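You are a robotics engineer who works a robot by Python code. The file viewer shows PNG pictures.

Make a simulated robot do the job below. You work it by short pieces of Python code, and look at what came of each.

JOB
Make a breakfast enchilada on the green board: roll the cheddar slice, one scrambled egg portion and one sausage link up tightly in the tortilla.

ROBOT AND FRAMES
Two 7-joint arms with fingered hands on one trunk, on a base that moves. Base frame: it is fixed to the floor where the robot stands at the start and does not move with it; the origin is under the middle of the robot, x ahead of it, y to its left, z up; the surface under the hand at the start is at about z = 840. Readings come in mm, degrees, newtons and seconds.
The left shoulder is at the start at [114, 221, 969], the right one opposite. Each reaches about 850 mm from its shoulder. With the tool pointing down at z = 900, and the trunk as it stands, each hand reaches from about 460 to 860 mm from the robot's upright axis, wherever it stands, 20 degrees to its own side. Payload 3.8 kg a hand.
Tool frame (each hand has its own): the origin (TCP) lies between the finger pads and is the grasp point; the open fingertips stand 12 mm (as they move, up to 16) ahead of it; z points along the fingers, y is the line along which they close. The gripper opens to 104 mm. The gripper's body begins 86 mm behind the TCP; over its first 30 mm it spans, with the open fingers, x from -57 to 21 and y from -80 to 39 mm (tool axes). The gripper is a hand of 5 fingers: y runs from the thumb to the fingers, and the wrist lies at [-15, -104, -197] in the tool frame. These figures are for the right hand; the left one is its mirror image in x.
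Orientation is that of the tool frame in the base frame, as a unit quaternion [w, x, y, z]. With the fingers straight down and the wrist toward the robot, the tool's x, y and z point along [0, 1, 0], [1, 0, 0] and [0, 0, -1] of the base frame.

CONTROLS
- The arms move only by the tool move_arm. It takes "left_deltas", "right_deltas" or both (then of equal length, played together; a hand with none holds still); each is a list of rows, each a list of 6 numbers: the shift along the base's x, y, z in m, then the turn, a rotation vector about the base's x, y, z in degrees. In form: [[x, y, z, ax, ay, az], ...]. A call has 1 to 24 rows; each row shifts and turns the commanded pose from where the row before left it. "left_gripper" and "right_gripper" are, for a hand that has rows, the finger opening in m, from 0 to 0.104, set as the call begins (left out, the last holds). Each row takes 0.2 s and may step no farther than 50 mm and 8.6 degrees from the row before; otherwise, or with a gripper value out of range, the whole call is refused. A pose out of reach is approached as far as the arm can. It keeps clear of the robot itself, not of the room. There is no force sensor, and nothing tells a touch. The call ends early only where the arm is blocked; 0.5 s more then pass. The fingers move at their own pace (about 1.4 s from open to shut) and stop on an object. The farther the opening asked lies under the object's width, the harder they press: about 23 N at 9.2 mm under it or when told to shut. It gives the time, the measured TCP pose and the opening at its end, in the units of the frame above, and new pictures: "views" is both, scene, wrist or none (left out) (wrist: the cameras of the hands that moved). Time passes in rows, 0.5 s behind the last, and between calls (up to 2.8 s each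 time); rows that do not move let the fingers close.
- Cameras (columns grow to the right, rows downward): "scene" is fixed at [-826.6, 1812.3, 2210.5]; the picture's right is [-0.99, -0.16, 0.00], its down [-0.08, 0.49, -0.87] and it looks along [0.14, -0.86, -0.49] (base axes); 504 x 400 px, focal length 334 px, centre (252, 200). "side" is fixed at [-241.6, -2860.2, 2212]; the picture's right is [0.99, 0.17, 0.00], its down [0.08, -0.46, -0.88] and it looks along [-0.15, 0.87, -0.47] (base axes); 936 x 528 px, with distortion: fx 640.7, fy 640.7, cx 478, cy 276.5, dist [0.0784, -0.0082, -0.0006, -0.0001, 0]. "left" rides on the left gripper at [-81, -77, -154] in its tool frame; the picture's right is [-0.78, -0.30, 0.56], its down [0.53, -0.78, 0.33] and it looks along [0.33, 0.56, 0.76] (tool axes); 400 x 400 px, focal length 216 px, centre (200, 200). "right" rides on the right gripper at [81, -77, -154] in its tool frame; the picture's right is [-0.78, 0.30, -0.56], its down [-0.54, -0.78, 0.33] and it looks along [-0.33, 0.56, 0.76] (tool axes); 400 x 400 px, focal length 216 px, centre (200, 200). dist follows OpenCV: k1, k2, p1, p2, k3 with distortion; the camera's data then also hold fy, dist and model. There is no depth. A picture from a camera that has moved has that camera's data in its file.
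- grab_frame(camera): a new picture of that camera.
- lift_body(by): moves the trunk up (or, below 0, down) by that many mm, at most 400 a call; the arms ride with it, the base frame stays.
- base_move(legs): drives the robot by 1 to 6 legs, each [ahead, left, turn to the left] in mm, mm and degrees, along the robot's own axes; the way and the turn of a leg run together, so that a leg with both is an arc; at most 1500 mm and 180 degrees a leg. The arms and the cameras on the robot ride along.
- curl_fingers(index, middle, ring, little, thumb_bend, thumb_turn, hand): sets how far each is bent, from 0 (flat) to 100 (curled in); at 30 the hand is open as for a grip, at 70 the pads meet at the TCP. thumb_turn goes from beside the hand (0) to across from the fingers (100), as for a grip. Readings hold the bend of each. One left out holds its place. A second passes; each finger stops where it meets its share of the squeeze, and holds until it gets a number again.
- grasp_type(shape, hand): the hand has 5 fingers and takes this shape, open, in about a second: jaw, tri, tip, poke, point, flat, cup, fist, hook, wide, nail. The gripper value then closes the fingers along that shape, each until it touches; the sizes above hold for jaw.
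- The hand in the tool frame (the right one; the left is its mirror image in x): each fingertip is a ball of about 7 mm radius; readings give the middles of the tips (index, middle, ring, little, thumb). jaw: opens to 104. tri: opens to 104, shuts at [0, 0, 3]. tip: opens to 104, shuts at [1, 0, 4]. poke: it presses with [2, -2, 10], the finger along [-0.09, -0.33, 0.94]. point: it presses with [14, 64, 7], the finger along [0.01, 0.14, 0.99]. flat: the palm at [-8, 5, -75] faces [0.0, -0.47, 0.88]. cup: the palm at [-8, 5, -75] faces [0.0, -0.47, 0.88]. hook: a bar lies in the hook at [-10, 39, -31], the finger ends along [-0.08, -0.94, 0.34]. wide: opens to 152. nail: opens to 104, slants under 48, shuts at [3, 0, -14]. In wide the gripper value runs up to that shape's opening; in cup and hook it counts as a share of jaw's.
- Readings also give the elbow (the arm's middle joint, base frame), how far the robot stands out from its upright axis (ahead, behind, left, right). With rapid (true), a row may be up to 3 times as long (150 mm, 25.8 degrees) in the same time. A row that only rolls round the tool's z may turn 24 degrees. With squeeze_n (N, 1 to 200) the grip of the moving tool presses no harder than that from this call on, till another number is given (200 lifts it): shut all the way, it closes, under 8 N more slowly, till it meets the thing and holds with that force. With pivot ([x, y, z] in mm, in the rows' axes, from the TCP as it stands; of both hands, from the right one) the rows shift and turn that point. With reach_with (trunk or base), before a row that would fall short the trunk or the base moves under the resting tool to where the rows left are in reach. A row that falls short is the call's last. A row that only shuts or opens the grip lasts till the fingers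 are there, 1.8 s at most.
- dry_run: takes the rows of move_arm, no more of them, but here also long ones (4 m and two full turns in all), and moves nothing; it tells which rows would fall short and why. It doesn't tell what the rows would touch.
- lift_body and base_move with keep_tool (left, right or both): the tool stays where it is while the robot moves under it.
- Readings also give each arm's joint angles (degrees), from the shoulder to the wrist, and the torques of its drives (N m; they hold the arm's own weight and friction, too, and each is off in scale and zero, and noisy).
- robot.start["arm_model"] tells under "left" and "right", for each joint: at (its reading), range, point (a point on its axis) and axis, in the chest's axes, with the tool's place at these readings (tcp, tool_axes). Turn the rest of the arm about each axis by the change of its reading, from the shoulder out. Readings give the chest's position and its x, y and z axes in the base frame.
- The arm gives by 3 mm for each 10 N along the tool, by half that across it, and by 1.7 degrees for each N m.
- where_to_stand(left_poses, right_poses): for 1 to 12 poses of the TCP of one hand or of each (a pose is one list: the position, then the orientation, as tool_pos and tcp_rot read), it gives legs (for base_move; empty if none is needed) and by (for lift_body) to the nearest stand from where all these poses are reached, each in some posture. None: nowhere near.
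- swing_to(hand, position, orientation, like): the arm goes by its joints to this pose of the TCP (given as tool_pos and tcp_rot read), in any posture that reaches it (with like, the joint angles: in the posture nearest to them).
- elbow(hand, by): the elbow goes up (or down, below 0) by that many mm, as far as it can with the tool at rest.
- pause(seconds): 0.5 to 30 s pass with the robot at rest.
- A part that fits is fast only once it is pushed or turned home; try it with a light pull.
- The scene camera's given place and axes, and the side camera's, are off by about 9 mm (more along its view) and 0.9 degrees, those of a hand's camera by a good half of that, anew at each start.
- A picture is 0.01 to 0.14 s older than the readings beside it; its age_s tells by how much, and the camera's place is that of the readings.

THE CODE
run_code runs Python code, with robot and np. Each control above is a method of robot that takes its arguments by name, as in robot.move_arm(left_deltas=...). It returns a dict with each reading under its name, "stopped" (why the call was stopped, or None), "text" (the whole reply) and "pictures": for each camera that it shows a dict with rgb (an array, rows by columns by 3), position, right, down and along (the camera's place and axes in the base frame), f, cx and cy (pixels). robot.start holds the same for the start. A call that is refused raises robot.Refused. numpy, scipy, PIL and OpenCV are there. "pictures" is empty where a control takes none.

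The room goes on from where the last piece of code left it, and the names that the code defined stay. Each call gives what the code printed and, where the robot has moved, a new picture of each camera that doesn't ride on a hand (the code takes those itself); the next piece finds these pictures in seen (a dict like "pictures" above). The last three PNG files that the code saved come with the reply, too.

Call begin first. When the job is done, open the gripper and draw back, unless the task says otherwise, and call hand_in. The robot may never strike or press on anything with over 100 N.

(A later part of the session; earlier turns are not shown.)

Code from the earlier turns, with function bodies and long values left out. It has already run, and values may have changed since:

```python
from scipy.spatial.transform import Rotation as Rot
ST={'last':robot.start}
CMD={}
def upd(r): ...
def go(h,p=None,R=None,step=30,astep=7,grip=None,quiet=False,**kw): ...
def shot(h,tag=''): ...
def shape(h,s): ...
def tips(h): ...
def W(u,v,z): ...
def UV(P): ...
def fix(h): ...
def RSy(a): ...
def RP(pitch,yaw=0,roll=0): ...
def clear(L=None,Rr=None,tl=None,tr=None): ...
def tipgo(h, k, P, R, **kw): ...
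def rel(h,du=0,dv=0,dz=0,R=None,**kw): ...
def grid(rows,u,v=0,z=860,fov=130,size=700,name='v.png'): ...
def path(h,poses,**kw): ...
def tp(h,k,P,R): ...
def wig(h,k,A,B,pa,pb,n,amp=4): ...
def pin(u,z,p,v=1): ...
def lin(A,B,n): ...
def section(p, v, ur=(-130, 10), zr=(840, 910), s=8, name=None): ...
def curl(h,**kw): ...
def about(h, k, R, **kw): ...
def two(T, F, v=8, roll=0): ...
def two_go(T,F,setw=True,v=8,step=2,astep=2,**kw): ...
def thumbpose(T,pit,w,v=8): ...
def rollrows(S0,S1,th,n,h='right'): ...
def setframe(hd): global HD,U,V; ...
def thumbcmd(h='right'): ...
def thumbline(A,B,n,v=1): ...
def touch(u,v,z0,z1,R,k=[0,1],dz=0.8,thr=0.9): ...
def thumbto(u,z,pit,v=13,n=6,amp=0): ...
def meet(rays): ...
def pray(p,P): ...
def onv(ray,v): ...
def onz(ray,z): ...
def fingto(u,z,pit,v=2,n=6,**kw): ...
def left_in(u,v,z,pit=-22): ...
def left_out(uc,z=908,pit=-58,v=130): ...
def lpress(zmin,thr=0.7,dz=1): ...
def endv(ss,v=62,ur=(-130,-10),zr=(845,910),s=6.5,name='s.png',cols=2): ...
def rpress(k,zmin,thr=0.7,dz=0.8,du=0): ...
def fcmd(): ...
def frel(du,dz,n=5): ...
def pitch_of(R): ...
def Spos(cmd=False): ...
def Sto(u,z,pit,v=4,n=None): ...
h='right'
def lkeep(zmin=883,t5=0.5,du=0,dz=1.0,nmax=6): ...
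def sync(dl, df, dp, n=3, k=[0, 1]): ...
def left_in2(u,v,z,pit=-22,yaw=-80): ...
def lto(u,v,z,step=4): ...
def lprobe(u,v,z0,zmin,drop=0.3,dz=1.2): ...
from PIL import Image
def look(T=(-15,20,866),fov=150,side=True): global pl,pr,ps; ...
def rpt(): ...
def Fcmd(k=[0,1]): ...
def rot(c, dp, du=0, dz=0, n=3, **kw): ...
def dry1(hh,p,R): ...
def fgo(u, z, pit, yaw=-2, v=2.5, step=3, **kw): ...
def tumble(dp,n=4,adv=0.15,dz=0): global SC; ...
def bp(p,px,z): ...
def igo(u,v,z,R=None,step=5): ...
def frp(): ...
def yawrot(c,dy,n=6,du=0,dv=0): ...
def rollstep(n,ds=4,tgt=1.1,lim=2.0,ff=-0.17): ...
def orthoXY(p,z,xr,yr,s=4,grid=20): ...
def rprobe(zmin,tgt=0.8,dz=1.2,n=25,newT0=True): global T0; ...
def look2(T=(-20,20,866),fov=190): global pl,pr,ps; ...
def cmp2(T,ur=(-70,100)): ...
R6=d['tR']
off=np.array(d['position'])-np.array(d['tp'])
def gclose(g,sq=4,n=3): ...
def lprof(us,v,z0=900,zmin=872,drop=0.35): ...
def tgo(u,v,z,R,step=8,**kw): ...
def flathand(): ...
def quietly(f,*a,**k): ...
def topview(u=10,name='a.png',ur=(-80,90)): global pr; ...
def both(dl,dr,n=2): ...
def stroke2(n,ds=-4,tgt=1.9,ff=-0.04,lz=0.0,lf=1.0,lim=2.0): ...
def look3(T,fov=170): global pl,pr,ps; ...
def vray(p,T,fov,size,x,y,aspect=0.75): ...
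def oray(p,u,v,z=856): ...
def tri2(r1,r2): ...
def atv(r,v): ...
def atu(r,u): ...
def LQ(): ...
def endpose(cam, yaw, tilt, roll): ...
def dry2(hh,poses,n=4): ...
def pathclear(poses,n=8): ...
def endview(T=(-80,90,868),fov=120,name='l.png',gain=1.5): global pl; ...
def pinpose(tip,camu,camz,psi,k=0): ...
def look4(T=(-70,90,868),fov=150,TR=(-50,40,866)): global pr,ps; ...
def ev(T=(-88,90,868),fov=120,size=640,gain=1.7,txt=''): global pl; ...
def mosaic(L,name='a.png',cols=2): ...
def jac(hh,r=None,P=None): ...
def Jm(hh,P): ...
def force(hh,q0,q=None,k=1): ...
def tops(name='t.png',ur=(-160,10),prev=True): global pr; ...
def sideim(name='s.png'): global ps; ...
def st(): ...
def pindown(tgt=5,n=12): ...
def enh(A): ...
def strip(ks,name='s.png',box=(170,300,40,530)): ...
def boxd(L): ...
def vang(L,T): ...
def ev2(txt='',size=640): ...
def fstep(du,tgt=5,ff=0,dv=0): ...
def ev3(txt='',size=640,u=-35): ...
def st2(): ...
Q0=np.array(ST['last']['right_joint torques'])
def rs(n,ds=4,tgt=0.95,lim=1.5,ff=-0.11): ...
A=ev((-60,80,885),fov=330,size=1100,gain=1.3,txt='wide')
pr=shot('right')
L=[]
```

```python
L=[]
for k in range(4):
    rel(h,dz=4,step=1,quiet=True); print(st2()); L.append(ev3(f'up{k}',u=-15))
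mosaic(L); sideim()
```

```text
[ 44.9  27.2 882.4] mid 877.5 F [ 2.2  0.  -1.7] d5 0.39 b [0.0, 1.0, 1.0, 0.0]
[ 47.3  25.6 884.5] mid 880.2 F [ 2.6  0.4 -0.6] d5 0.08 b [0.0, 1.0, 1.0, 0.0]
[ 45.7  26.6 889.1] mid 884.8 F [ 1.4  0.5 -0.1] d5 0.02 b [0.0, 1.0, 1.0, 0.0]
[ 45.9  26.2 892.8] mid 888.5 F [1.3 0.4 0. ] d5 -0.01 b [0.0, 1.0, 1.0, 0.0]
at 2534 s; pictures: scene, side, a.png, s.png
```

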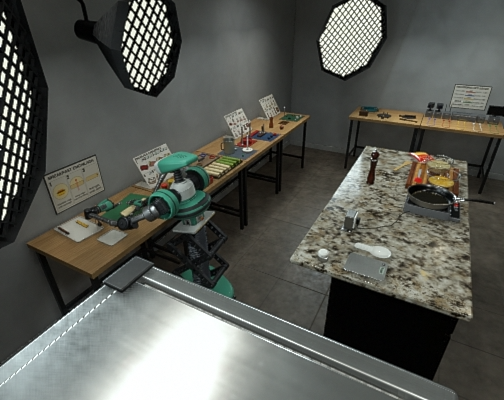

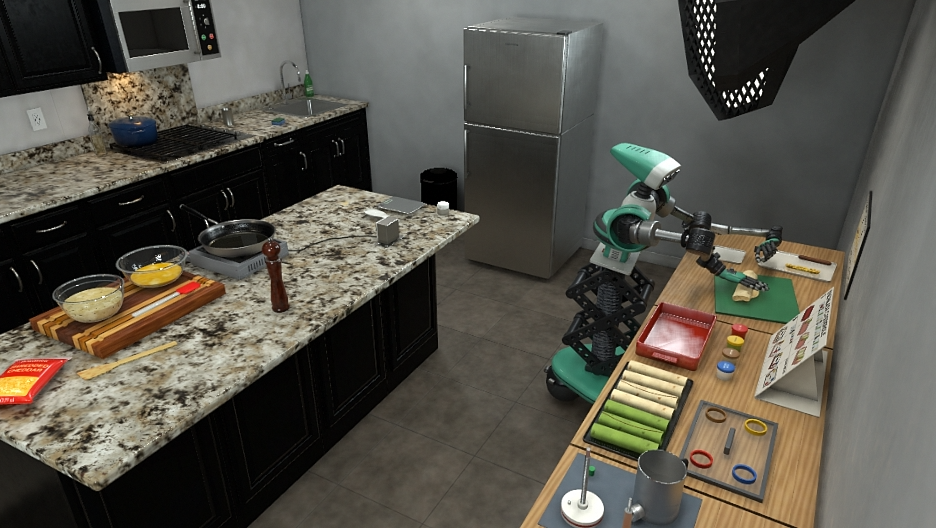

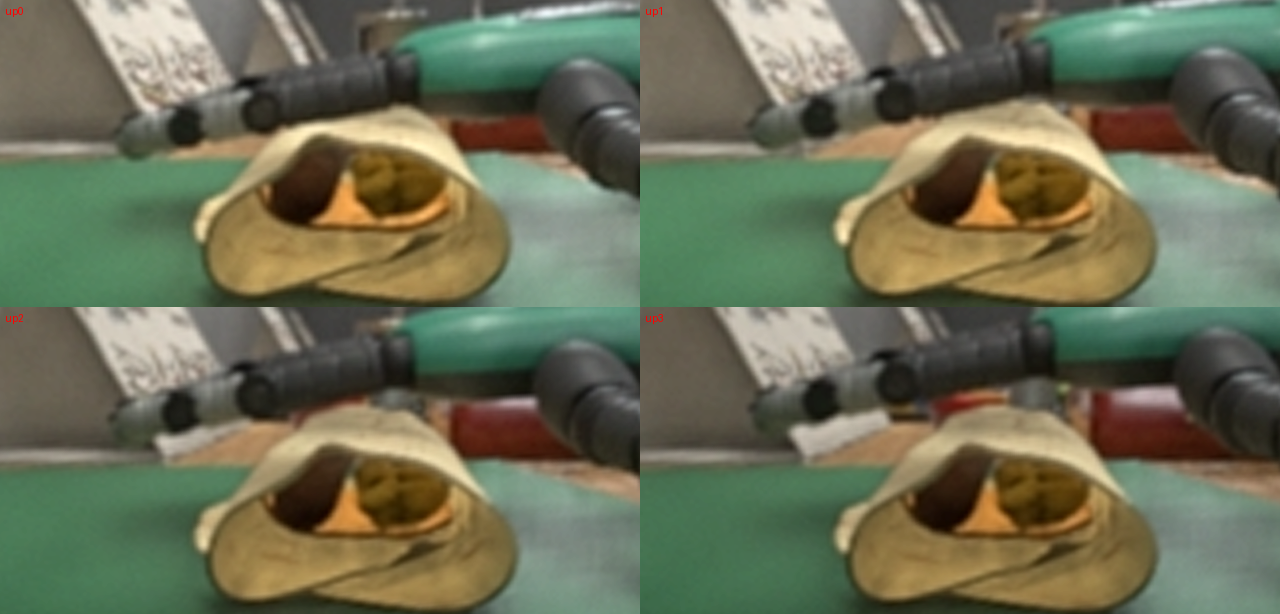

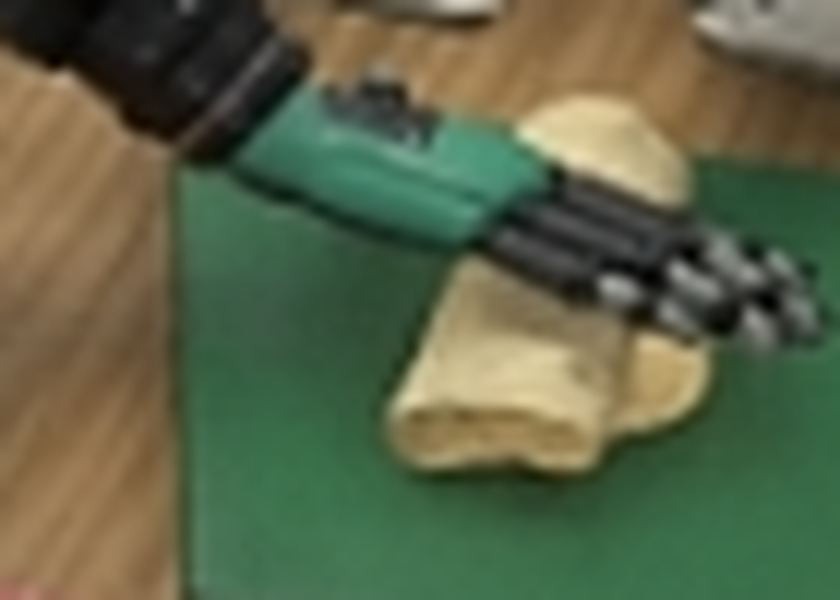

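```python
rel(h,du=-40,dz=60,step=12,quiet=True); print(clear())
fix(h); rel(h,dz=max(0,950-CMD[h][0][2]),step=20,quiet=True); shape(h,'fist')
tgtp=(W(-20,-10,1165)-off,R6); p0,R0=CMD[h]; rv=(R6*R0.inv()).as_rotvec()
print([clear(Rr=(p0+(tgtp[0]-p0)*t,Rot.from_rotvec(rv*t)*R0))[0] for t in np.linspace(0,1,6)])
```

```text
(71, 0, 4, 875, 898)
[74, 72, 75, 83, 95, 110]
at 2538 s; pictures: scene, side
```

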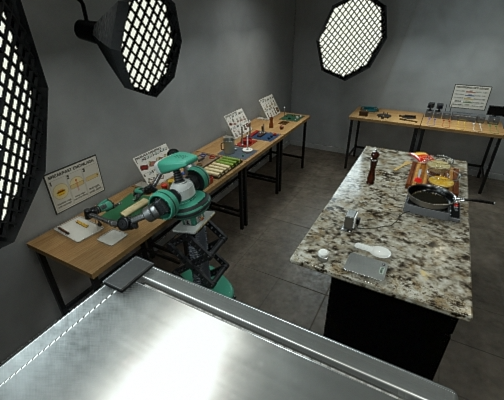

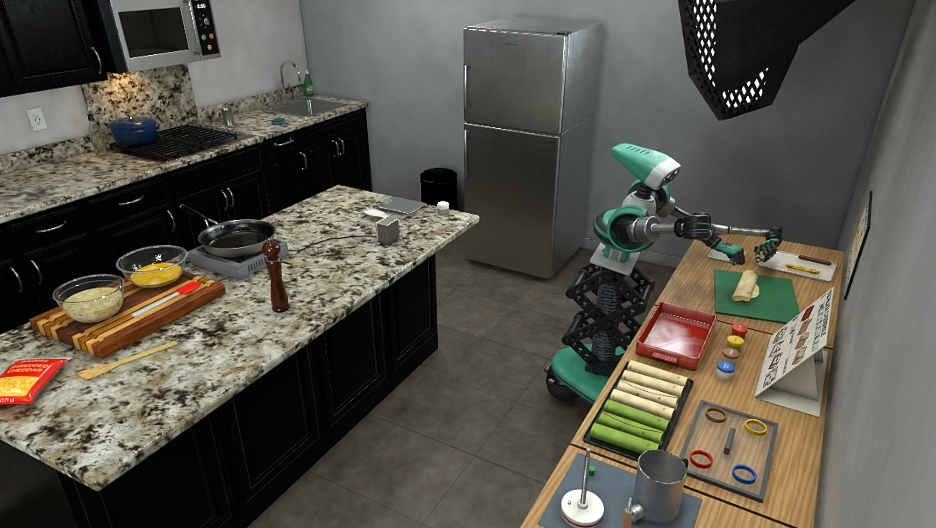

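```python
topview(-20,ur=(-100,70))
Image.fromarray(ev((-20,80,875),fov=130,size=1000,gain=1.4,txt='rest')).save('b.png')
```

```text
at 2543 s; pictures: scene, side, a.png, b.png
```

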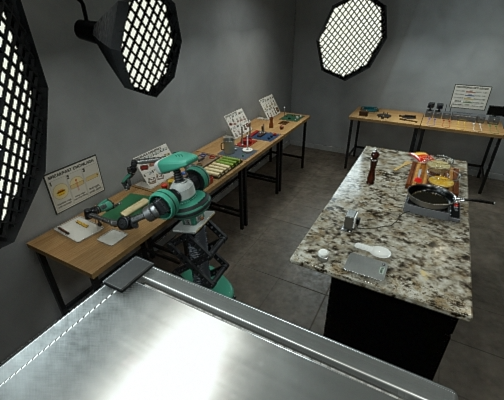

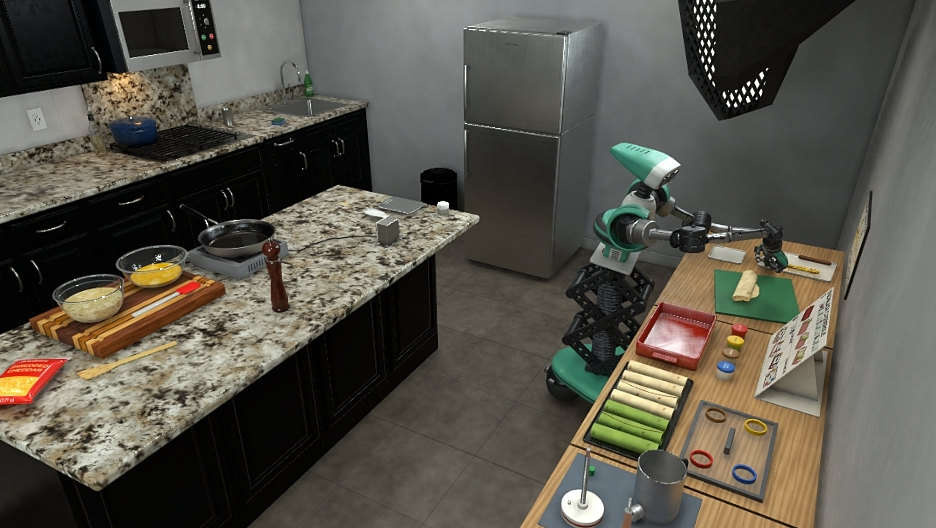

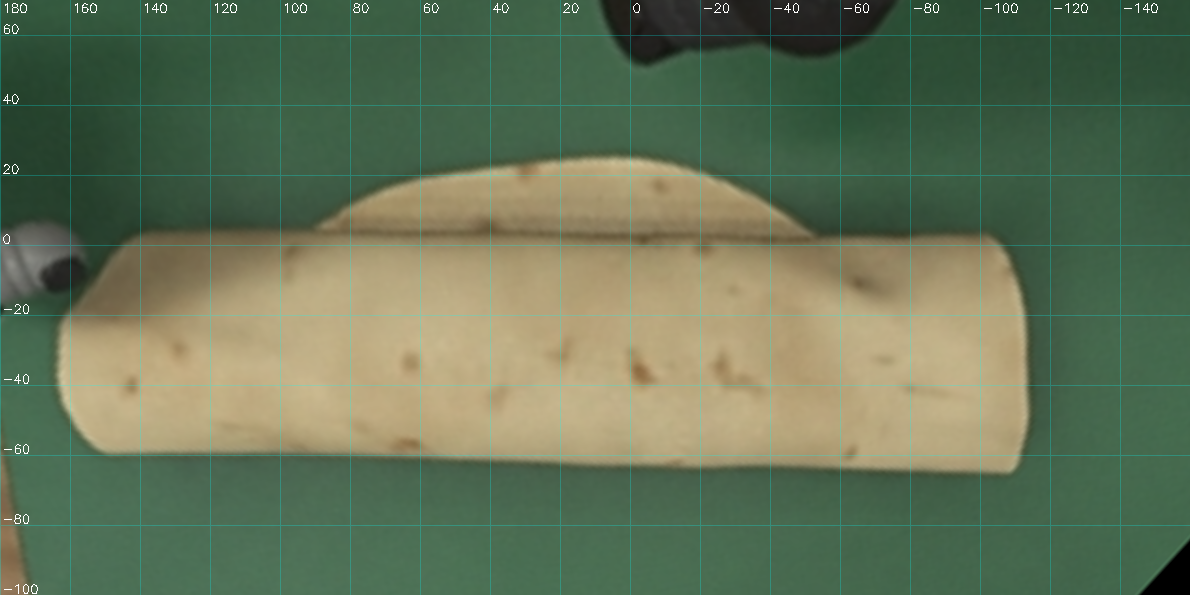

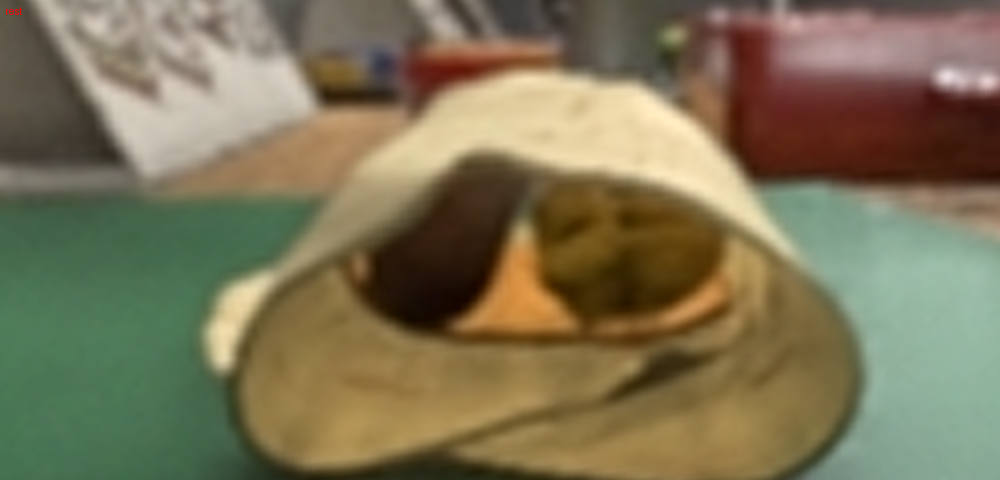

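```python
RF3=RP(-23,-1,0)
go(h,W(-45,5,960),RP(-10,-1,0),step=20,astep=5,quiet=True); print(clear())
flathand()
tg=tp(h,0,W(-3,29,930),RF3); print(clear(Rr=tg)); go(h,*tg,step=12,astep=4,quiet=True)
igo(-3,29,903,RF3,step=8); igo(-3,29,899,RF3)
print(np.round(UV(tips(h)),1), clear())
RD_=np.array([1,-0.015])
rel(h,dz=-1.3,step=2,quiet=True); t1=ST['last']['right_joint torques'][4]; rel(h,dz=-1.3,step=2,quiet=True); Q0=np.array(ST['last']['right_joint torques']); T0=(Q0[4]+t1)/2
for i in range(14):
    rel(h,dz=-1.3,step=2,quiet=True); print(st2())
    if ST['last']['right_joint torques'][4]-T0>0.65 or UV(tips(h))[1,2]<883: break
Image.fromarray(ev3('flat',1000,u=-10)).save('a.png')
```

```text
(81, 0, 32, 875, 971)
[[11.9, 96.4, -23.4], [-11.0, 105.1, -17.8], [-32.6, 96.5, -23.4], [-54.8, 74.6, -35.5], [106.9, -47.1, -89.7]]
(72, 0, 4, 875, 884)
[[  -2.7   30.4  898.7]
 [   7.2    7.3  896.9]
 [  -2.7  -14.4  899.4]
 [ -28.4  -36.   901.1]
 [-159.3  127.6  904. ]] (79, 0, 4, 875, 853)
[ -1.7  29.1 895.7] mid 893.9 F [-1.  -0.4  0.7] d5 -0.03 b [0.0, 1.0, 1.0, 1.0]
[ -1.9  27.8 894.2] mid 892.4 F [-0.5 -0.3  0.6] d5 -0.06 b [0.0, 1.0, 1.0, 1.0]
[ -2.6  30.1 891.7] mid 889.9 F [-0.7 -0.5  0.9] d5 -0.05 b [0.0, 1.0, 1.0, 1.0]
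[ -3.   29.  892.3] mid 890.5 F [-2.  -0.5  1.1] d5 -0.01 b [0.0, 1.0, 1.0, 1.0]
[ -3.1  28.9 891.7] mid 889.4 F [-1.5 -0.3  0.9] d5 -0.02 b [0.0, 1.0, 1.0, 1.0]
[ -3.   28.7 889. ] mid 886.7 F [-1.8 -0.4  0.6] d5 0.04 b [0.0, 1.0, 1.0, 1.0]
[ -3.3  29.5 888.5] mid 886.2 F [-1.1 -0.3  0. ] d5 0.08 b [0.0, 1.0, 0.0, 1.0]
[ -3.2  28.8 888.8] mid 884.5 F [-1.1 -0.2 -1.1] d5 0.28 b [0.0, 1.0, 0.0, 1.0]
[ -4.6  29.7 889.1] mid 884.8 F [-1.1 -0.1 -1.9] d5 0.42 b [0.0, 1.0, 0.0, 1.0]
[ -4.3  28.9 888.3] mid 883.6 F [-3.4 -0.8 -2. ] d5 0.70 b [0.0, 1.0, 0.0, 1.0]
at 2561 s; pictures: scene, side, a.png
```

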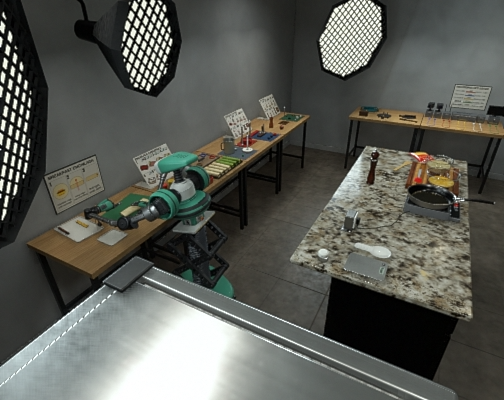

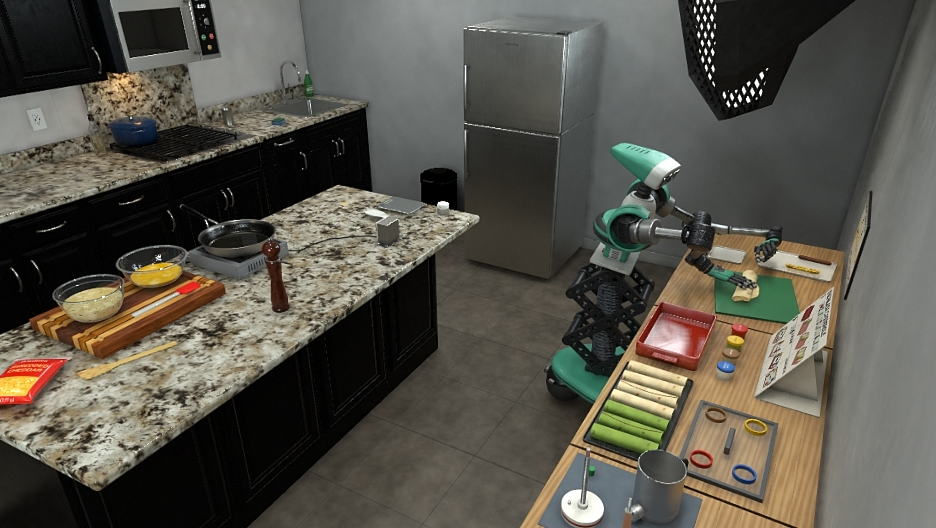

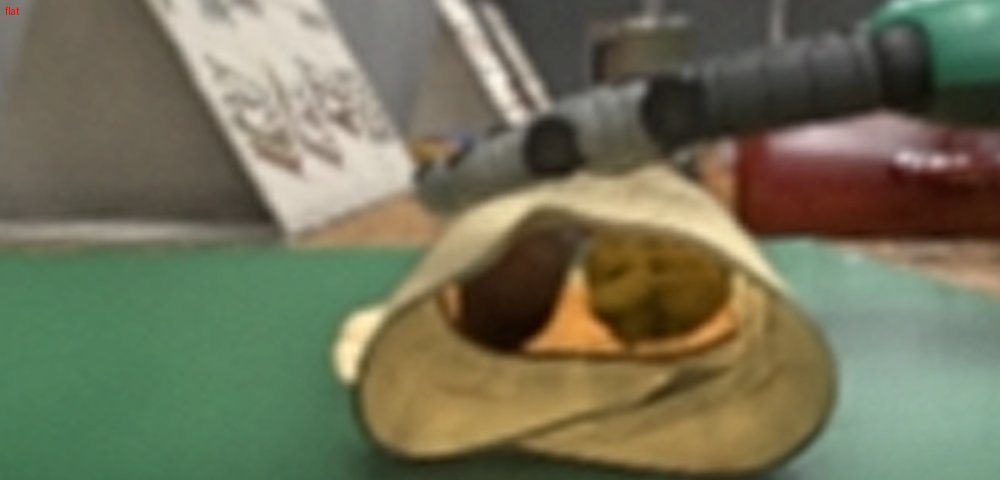

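```python
L=[]
for k in range(4):
    rs(3,ff=-0.10); L.append(ev3(f's{k}',u=0))
mosaic(L); sideim()
```

```text
[-3.000e-01  2.920e+01  8.882e+02] mid 883.5 F [-1.6 -0.7 -2.6] d5 0.82 b [0.0, 1.0, 0.0, 1.0] th [-156.  127.  889.]
[  4.8  28.8 887.8] mid 883.6 F [-0.2  0.4 -2. ] d5 0.45 b [0.0, 1.0, 0.0, 1.0] th [-152.  127.  890.]
[  9.1  28.1 885.7] mid 881.6 F [ 0.7  0.2 -3.4] d5 0.59 b [0.0, 1.0, 0.0, 0.0] th [-148.  127.  887.]
[ 10.5  29.4 883.7] mid 881.1 F [ 0.5  0.3 -3.1] d5 0.55 b [0.0, 1.0, 0.0, 0.0] th [-144.  128.  886.]
[ 14.7  28.9 883.3] mid 880.8 F [ 1.1 -0.2 -3.5] d5 0.70 b [0.0, 1.0, 0.0, 0.0] th [-140.  128.  886.]
[ 18.2  29.1 883. ] mid 880.5 F [ 1.5  0.1 -4.8] d5 0.97 b [0.0, 1.0, 0.0, 0.0] th [-137.  128.  884.]
[ 22.4  28.9 880.9] mid 878.4 F [ 3.   0.8 -4.8] d5 0.77 b [0.0, 1.0, 0.0, 0.0] th [-132.  128.  883.]
[ 29.4  30.6 879.5] mid 876.9 F [-0.6 -0.3 -4. ] d5 1.02 b [0.0, 1.0, 0.0, 0.0] th [-126.  128.  881.]
[ 32.2  30.  879.2] mid 876.5 F [-1.4  0.2 -3.1] d5 0.81 b [0.0, 1.0, 0.0, 0.0] th [-124.  127.  882.]
[ 34.1  28.9 878.7] mid 877.0 F [-1.5  0.  -2.9] d5 0.75 b [0.0, 1.0, 0.0, 0.0] th [-121.  128.  882.]
[ 39.   28.9 877.2] mid 875.5 F [-0.7 -0.2 -2.2] d5 0.66 b [1.0, 1.0, 0.0, 0.0] th [-116.  128.  880.]
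[ 42.5  28.5 875.7] mid 874.0 F [ 0.6  0.3 -2.2] d5 0.53 b [1.0, 1.0, 0.0, 0.0] th [-113.  126.  880.]
at 2571 s; pictures: scene, side, a.png, s.png
```

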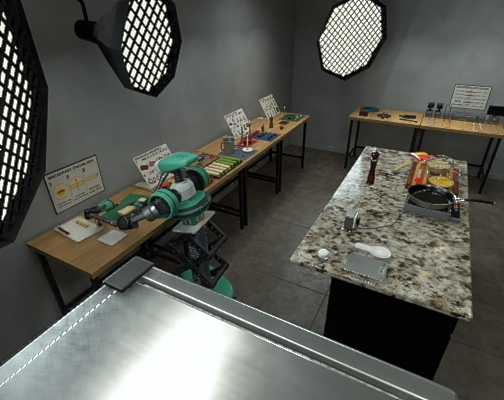

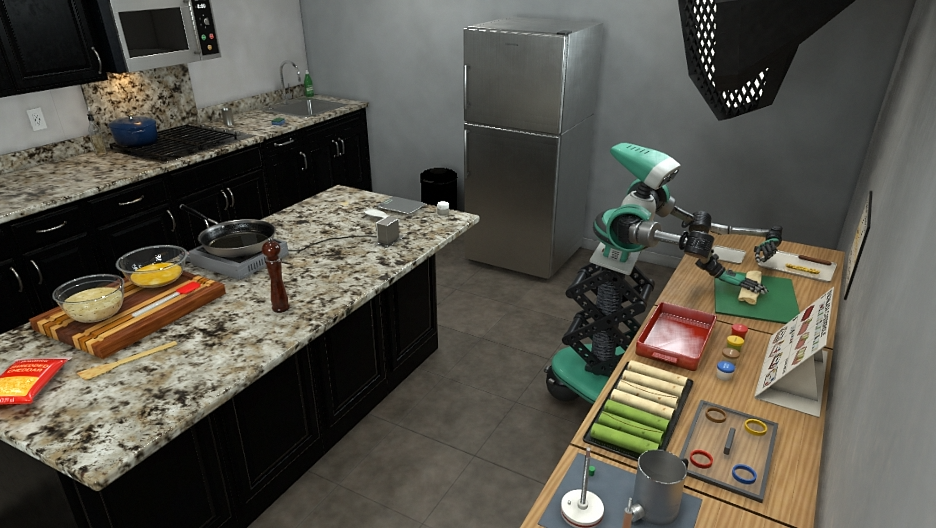

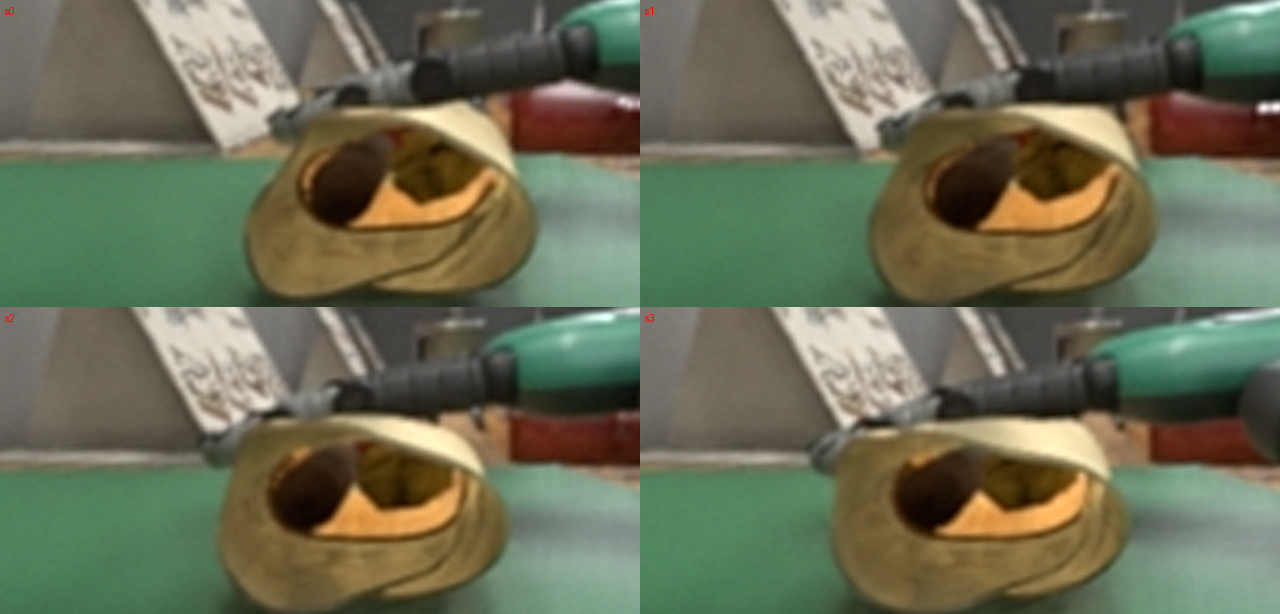

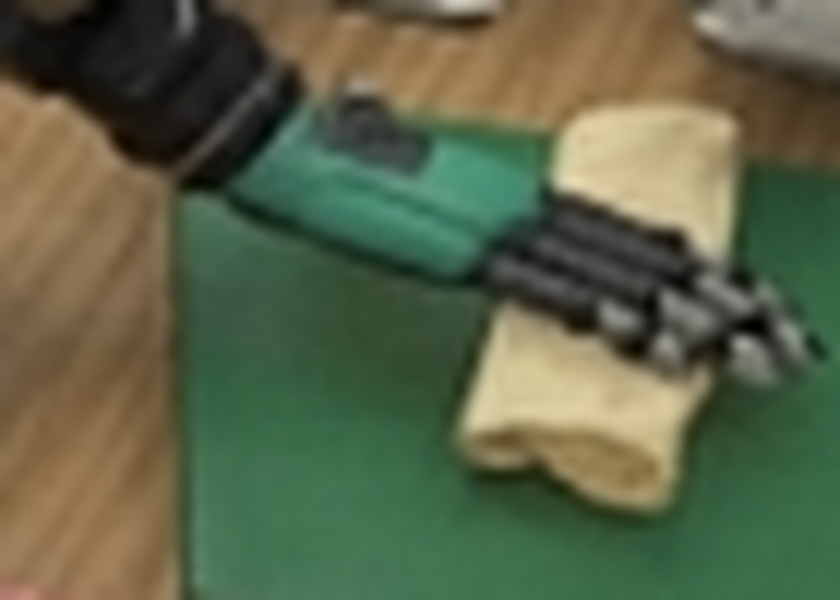

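```python
L=[]
for k in range(3):
    rs(3,ff=-0.04); L.append(ev3(f's{k}',u=15))
mosaic(L); sideim()
```

```text
[ 47.1  29.  874.5] mid 872.8 F [-0.9  0.7 -1.8] d5 0.42 b [1.0, 1.0, 0.0, 0.0] th [-108.  127.  878.]
[ 51.6  29.3 874.2] mid 872.5 F [ 1.  -0.1 -2.9] d5 0.64 b [1.0, 1.0, 0.0, 0.0] th [-103.  127.  878.]
[ 53.6  28.7 872.9] mid 871.2 F [ 1.4  0.4 -3. ] d5 0.59 b [1.0, 1.0, 0.0, 0.0] th [-101.  127.  877.]
[ 57.   28.4 874.2] mid 872.5 F [ 1.9  0.4 -3.2] d5 0.60 b [1.0, 1.0, 0.0, 0.0] th [-97. 127. 878.]
[ 62.1  29.4 872.2] mid 870.6 F [ 0.3 -0.1 -3.2] d5 0.68 b [1.0, 1.0, 0.0, 0.0] th [-92. 128. 875.]
[ 65.1  29.6 872.6] mid 870.4 F [ 3.1  0.1 -5.7] d5 1.15 b [1.0, 1.0, 0.0, 0.0] th [-91. 127. 875.]
[ 72.3  29.2 872.5] mid 870.1 F [-0.4  0.2 -4.6] d5 1.03 b [0.0, 1.0, 0.0, 0.0] th [-84. 127. 875.]
[ 75.   30.2 871. ] mid 868.6 F [ 0.4  0.5 -3.4] d5 0.75 b [0.0, 1.0, 0.0, 0.0] th [-81. 128. 874.]
[ 78.7  30.1 870.6] mid 868.1 F [ 1.9  0.8 -3.6] d5 0.57 b [1.0, 1.0, 0.0, 0.0] th [-77. 128. 874.]
at 2578 s; pictures: scene, side, a.png, s.png
```

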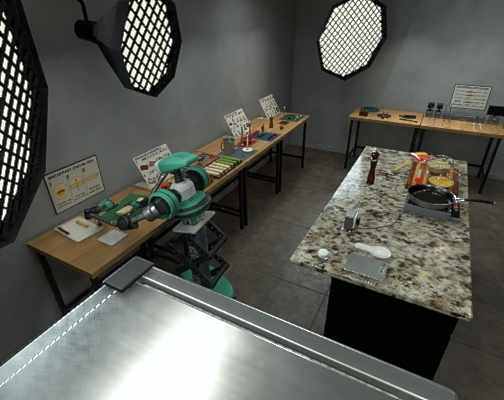

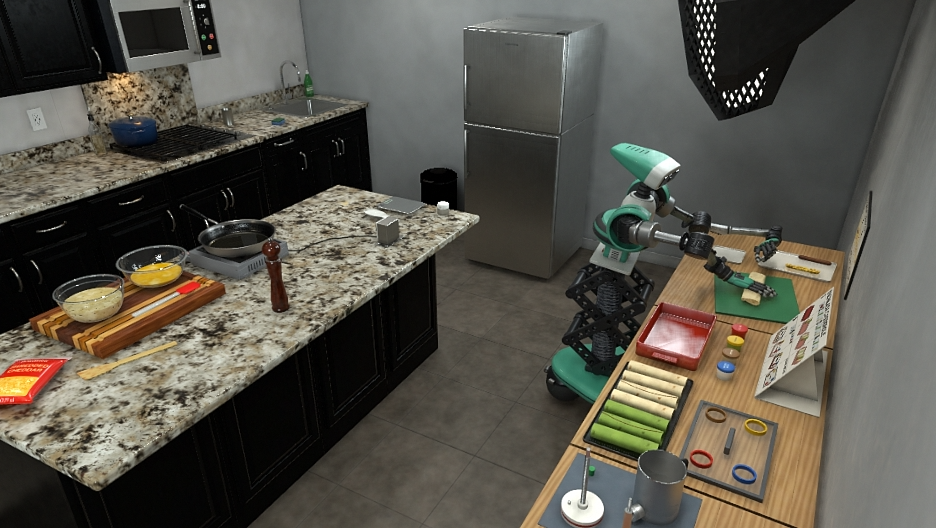

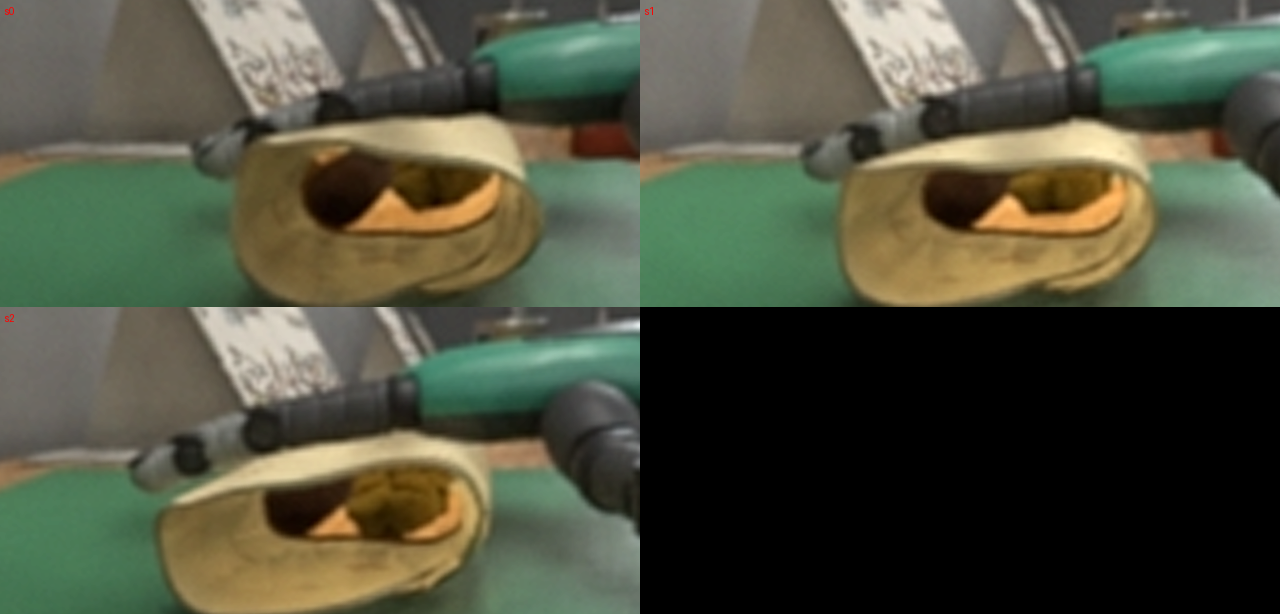

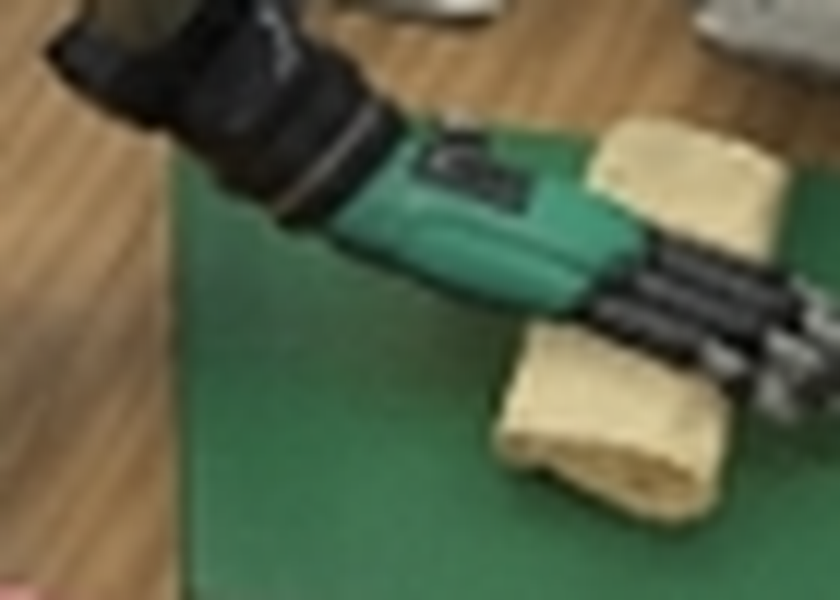

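```python
L=[]
rs(2,ff=0,tgt=0.7); L.append(ev3('s',u=20))
for k in range(3):
    rel(h,dz=5,step=1,quiet=True); print(st2()); L.append(ev3(f'up{k}',u=20))
mosaic(L); sideim()
```

```text
[ 81.5  29.6 870.4] mid 868.1 F [ 3.1  0.  -4.3] d5 0.77 b [1.0, 1.0, 0.0, 0.0] th [-75. 127. 873.]
[ 86.5  29.5 870.3] mid 868.0 F [ 2.3  0.4 -3.4] d5 0.65 b [1.0, 1.0, 0.0, 0.0] th [-68. 127. 874.]
[ 88.1  30.  870.2] mid 869.6 F [1.7 0.4 0.1] d5 0.04 b [1.0, 1.0, 0.0, 0.0]
[ 87.3  30.7 874.1] mid 873.5 F [0.3 0.1 0.7] d5 0.00 b [1.0, 1.0, 0.0, 0.0]
[ 87.7  30.  879.2] mid 878.6 F [-0.3  0.3  1. ] d5 -0.03 b [1.0, 1.0, 0.0, 0.0]
at 2584 s; pictures: scene, side, a.png, s.png
```

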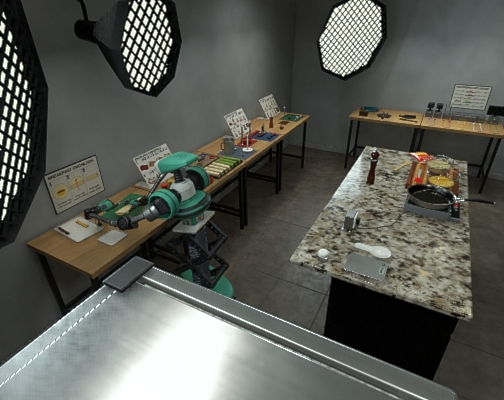

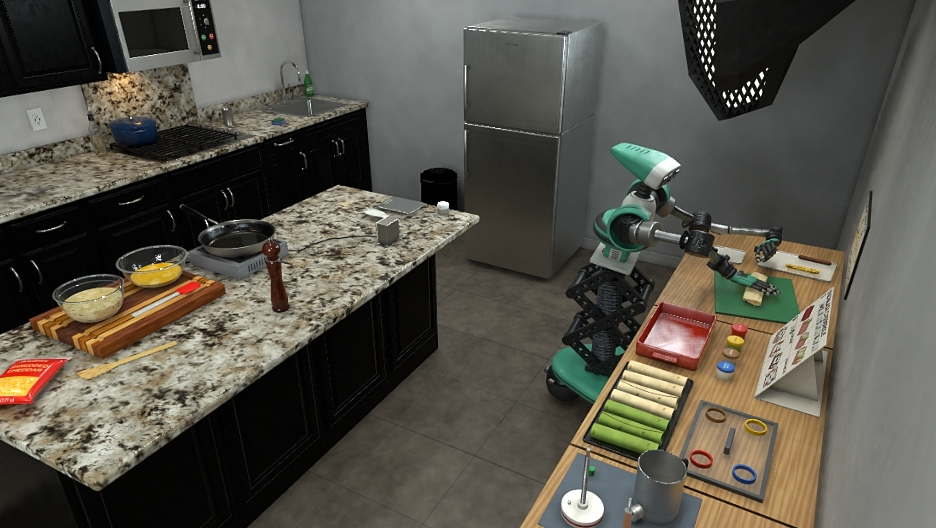

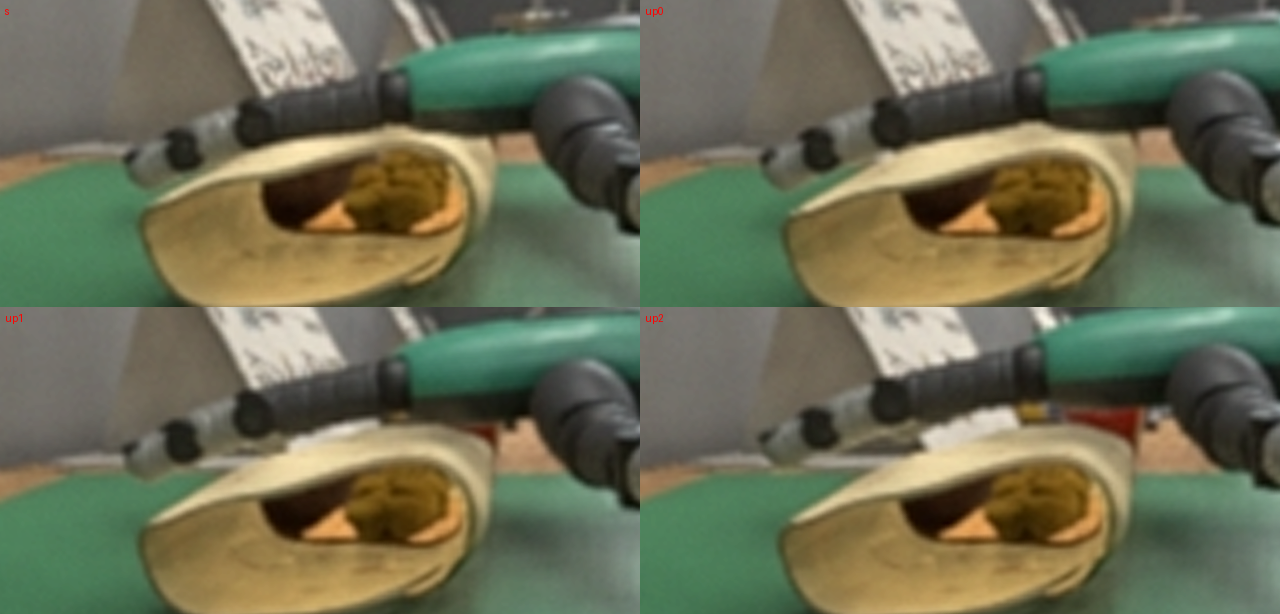

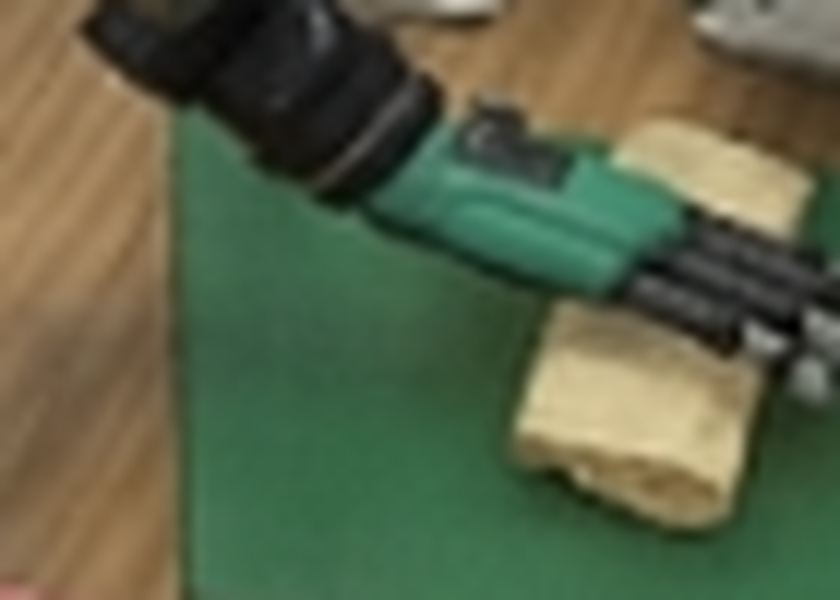

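```python
rel(h,dz=25,step=6,quiet=True); print(clear())
rel(h,du=-60,dv=-15,dz=45,step=12,quiet=True); print(clear())
fix(h); rel(h,dz=max(0,950-CMD[h][0][2]),step=20,quiet=True); print(clear()); shape(h,'fist')
topview(15,ur=(-60,100))
Image.fromarray(ev((20,80,872),fov=150,size=1000,gain=1.4,txt='rest')).save('b.png'); sideim()
```

```text
(50, 1, 32, 875, 860)
(88, 0, 4, 875, 905)
(93, 4, 32, 875, 963)
at 2593 s; pictures: scene, side, a.png, b.png, s.png
```

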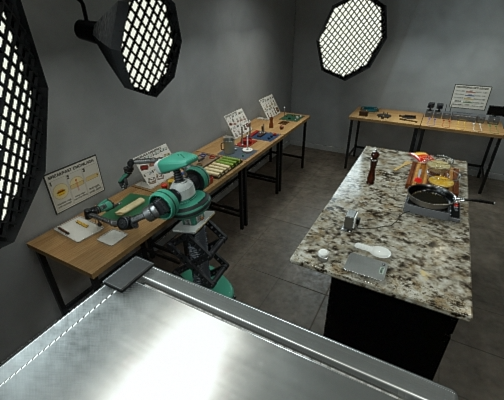

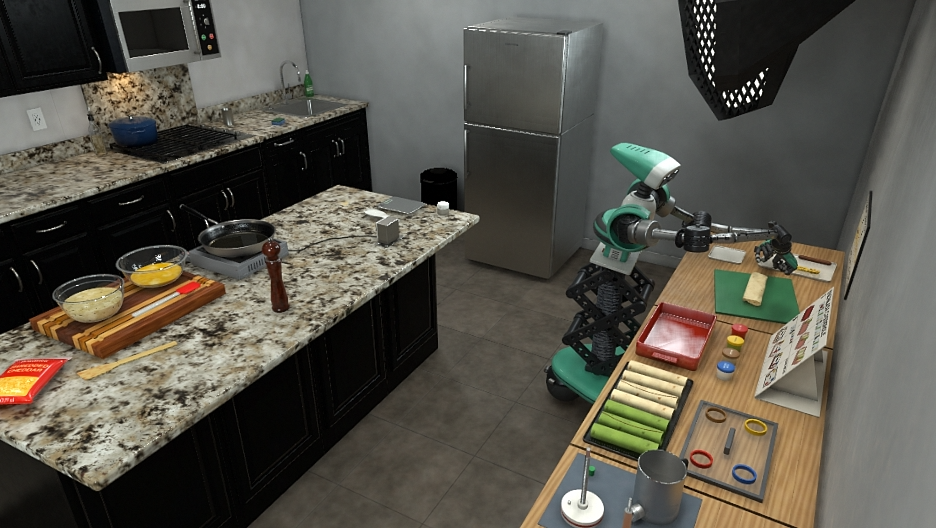

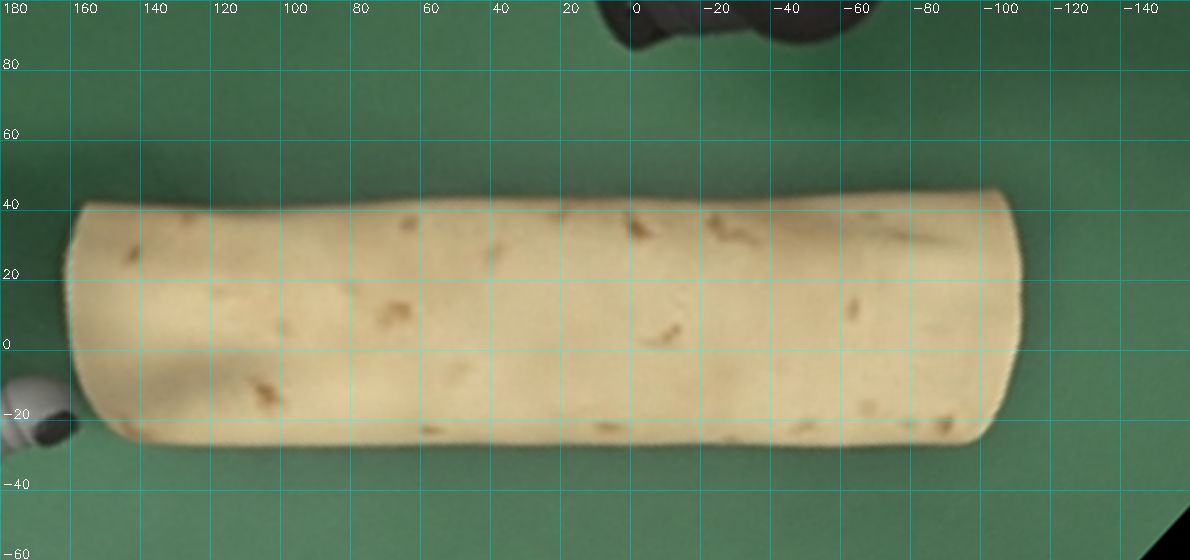

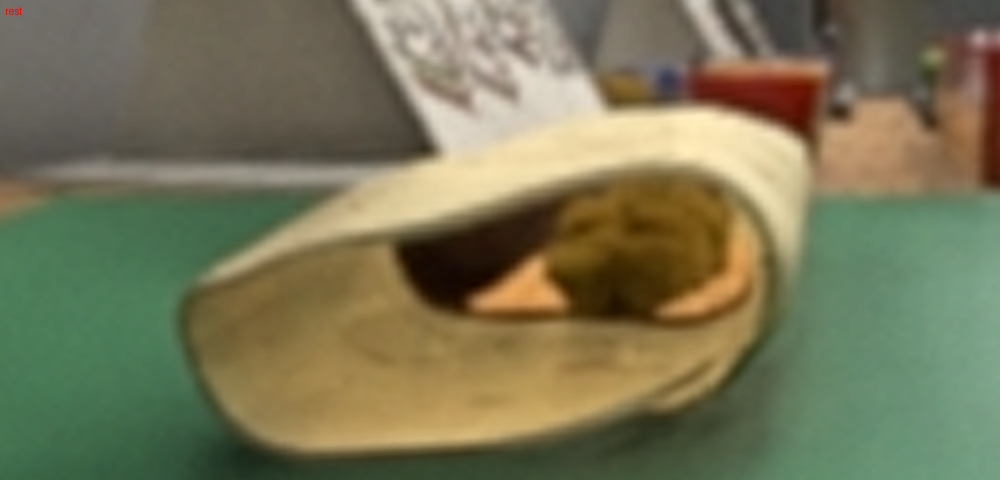

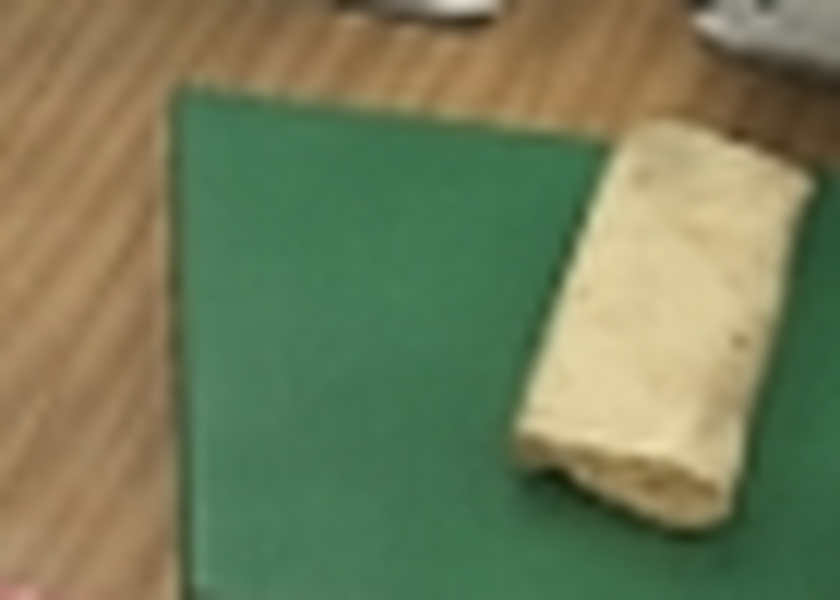

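```python
RJ=RP(0,0,2)
rel('left',du=40,dv=10,step=10,quiet=True); print(clear())
tg=(W(8,15,960),RJ); p0,R0=CMD[h]; rv=(RJ*R0.inv()).as_rotvec()
print([clear(Rr=(p0+(tg[0]-p0)*t,Rot.from_rotvec(rv*t)*R0))[0] for t in np.linspace(0,1,6)], clear(Rr=(W(8,15,866),RJ)), clear(Rr=(W(8,60,866),RJ)))
go(h,*tg,step=20,astep=5,quiet=True)
upd(robot.move_arm(right_deltas=[[0]*6],squeeze_n=25)); shape(h,'jaw')
upd(robot.move_arm(right_deltas=[[0]*6]*3,right_gripper=0.088))
print(np.round(UV(tips(h)),1),ST['last']['right_bend'],clear())
Image.fromarray(ev((8,80,875),fov=150,size=1000,gain=1.4,txt='rest')).save('a.png')
```

```text
(123, 0, 32, 875, 986)
[123, 113, 103, 94, 86, 80] (83, 0, 40, 875, 875) (38, 0, 40, 875, 875)
[[ 58.5  22.8 955.8]
 [ 58.3   4.5 955. ]
 [ 60.  -11.7 958.5]
 [ 58.9 -28.2 974.1]
 [-45.4  15.6 955.9]] [36.0, 36.0, 36.0, 36.0, 34.0, 98.0] (92, 0, 0, 875, 946)
at 2599 s; pictures: scene, side, a.png
```

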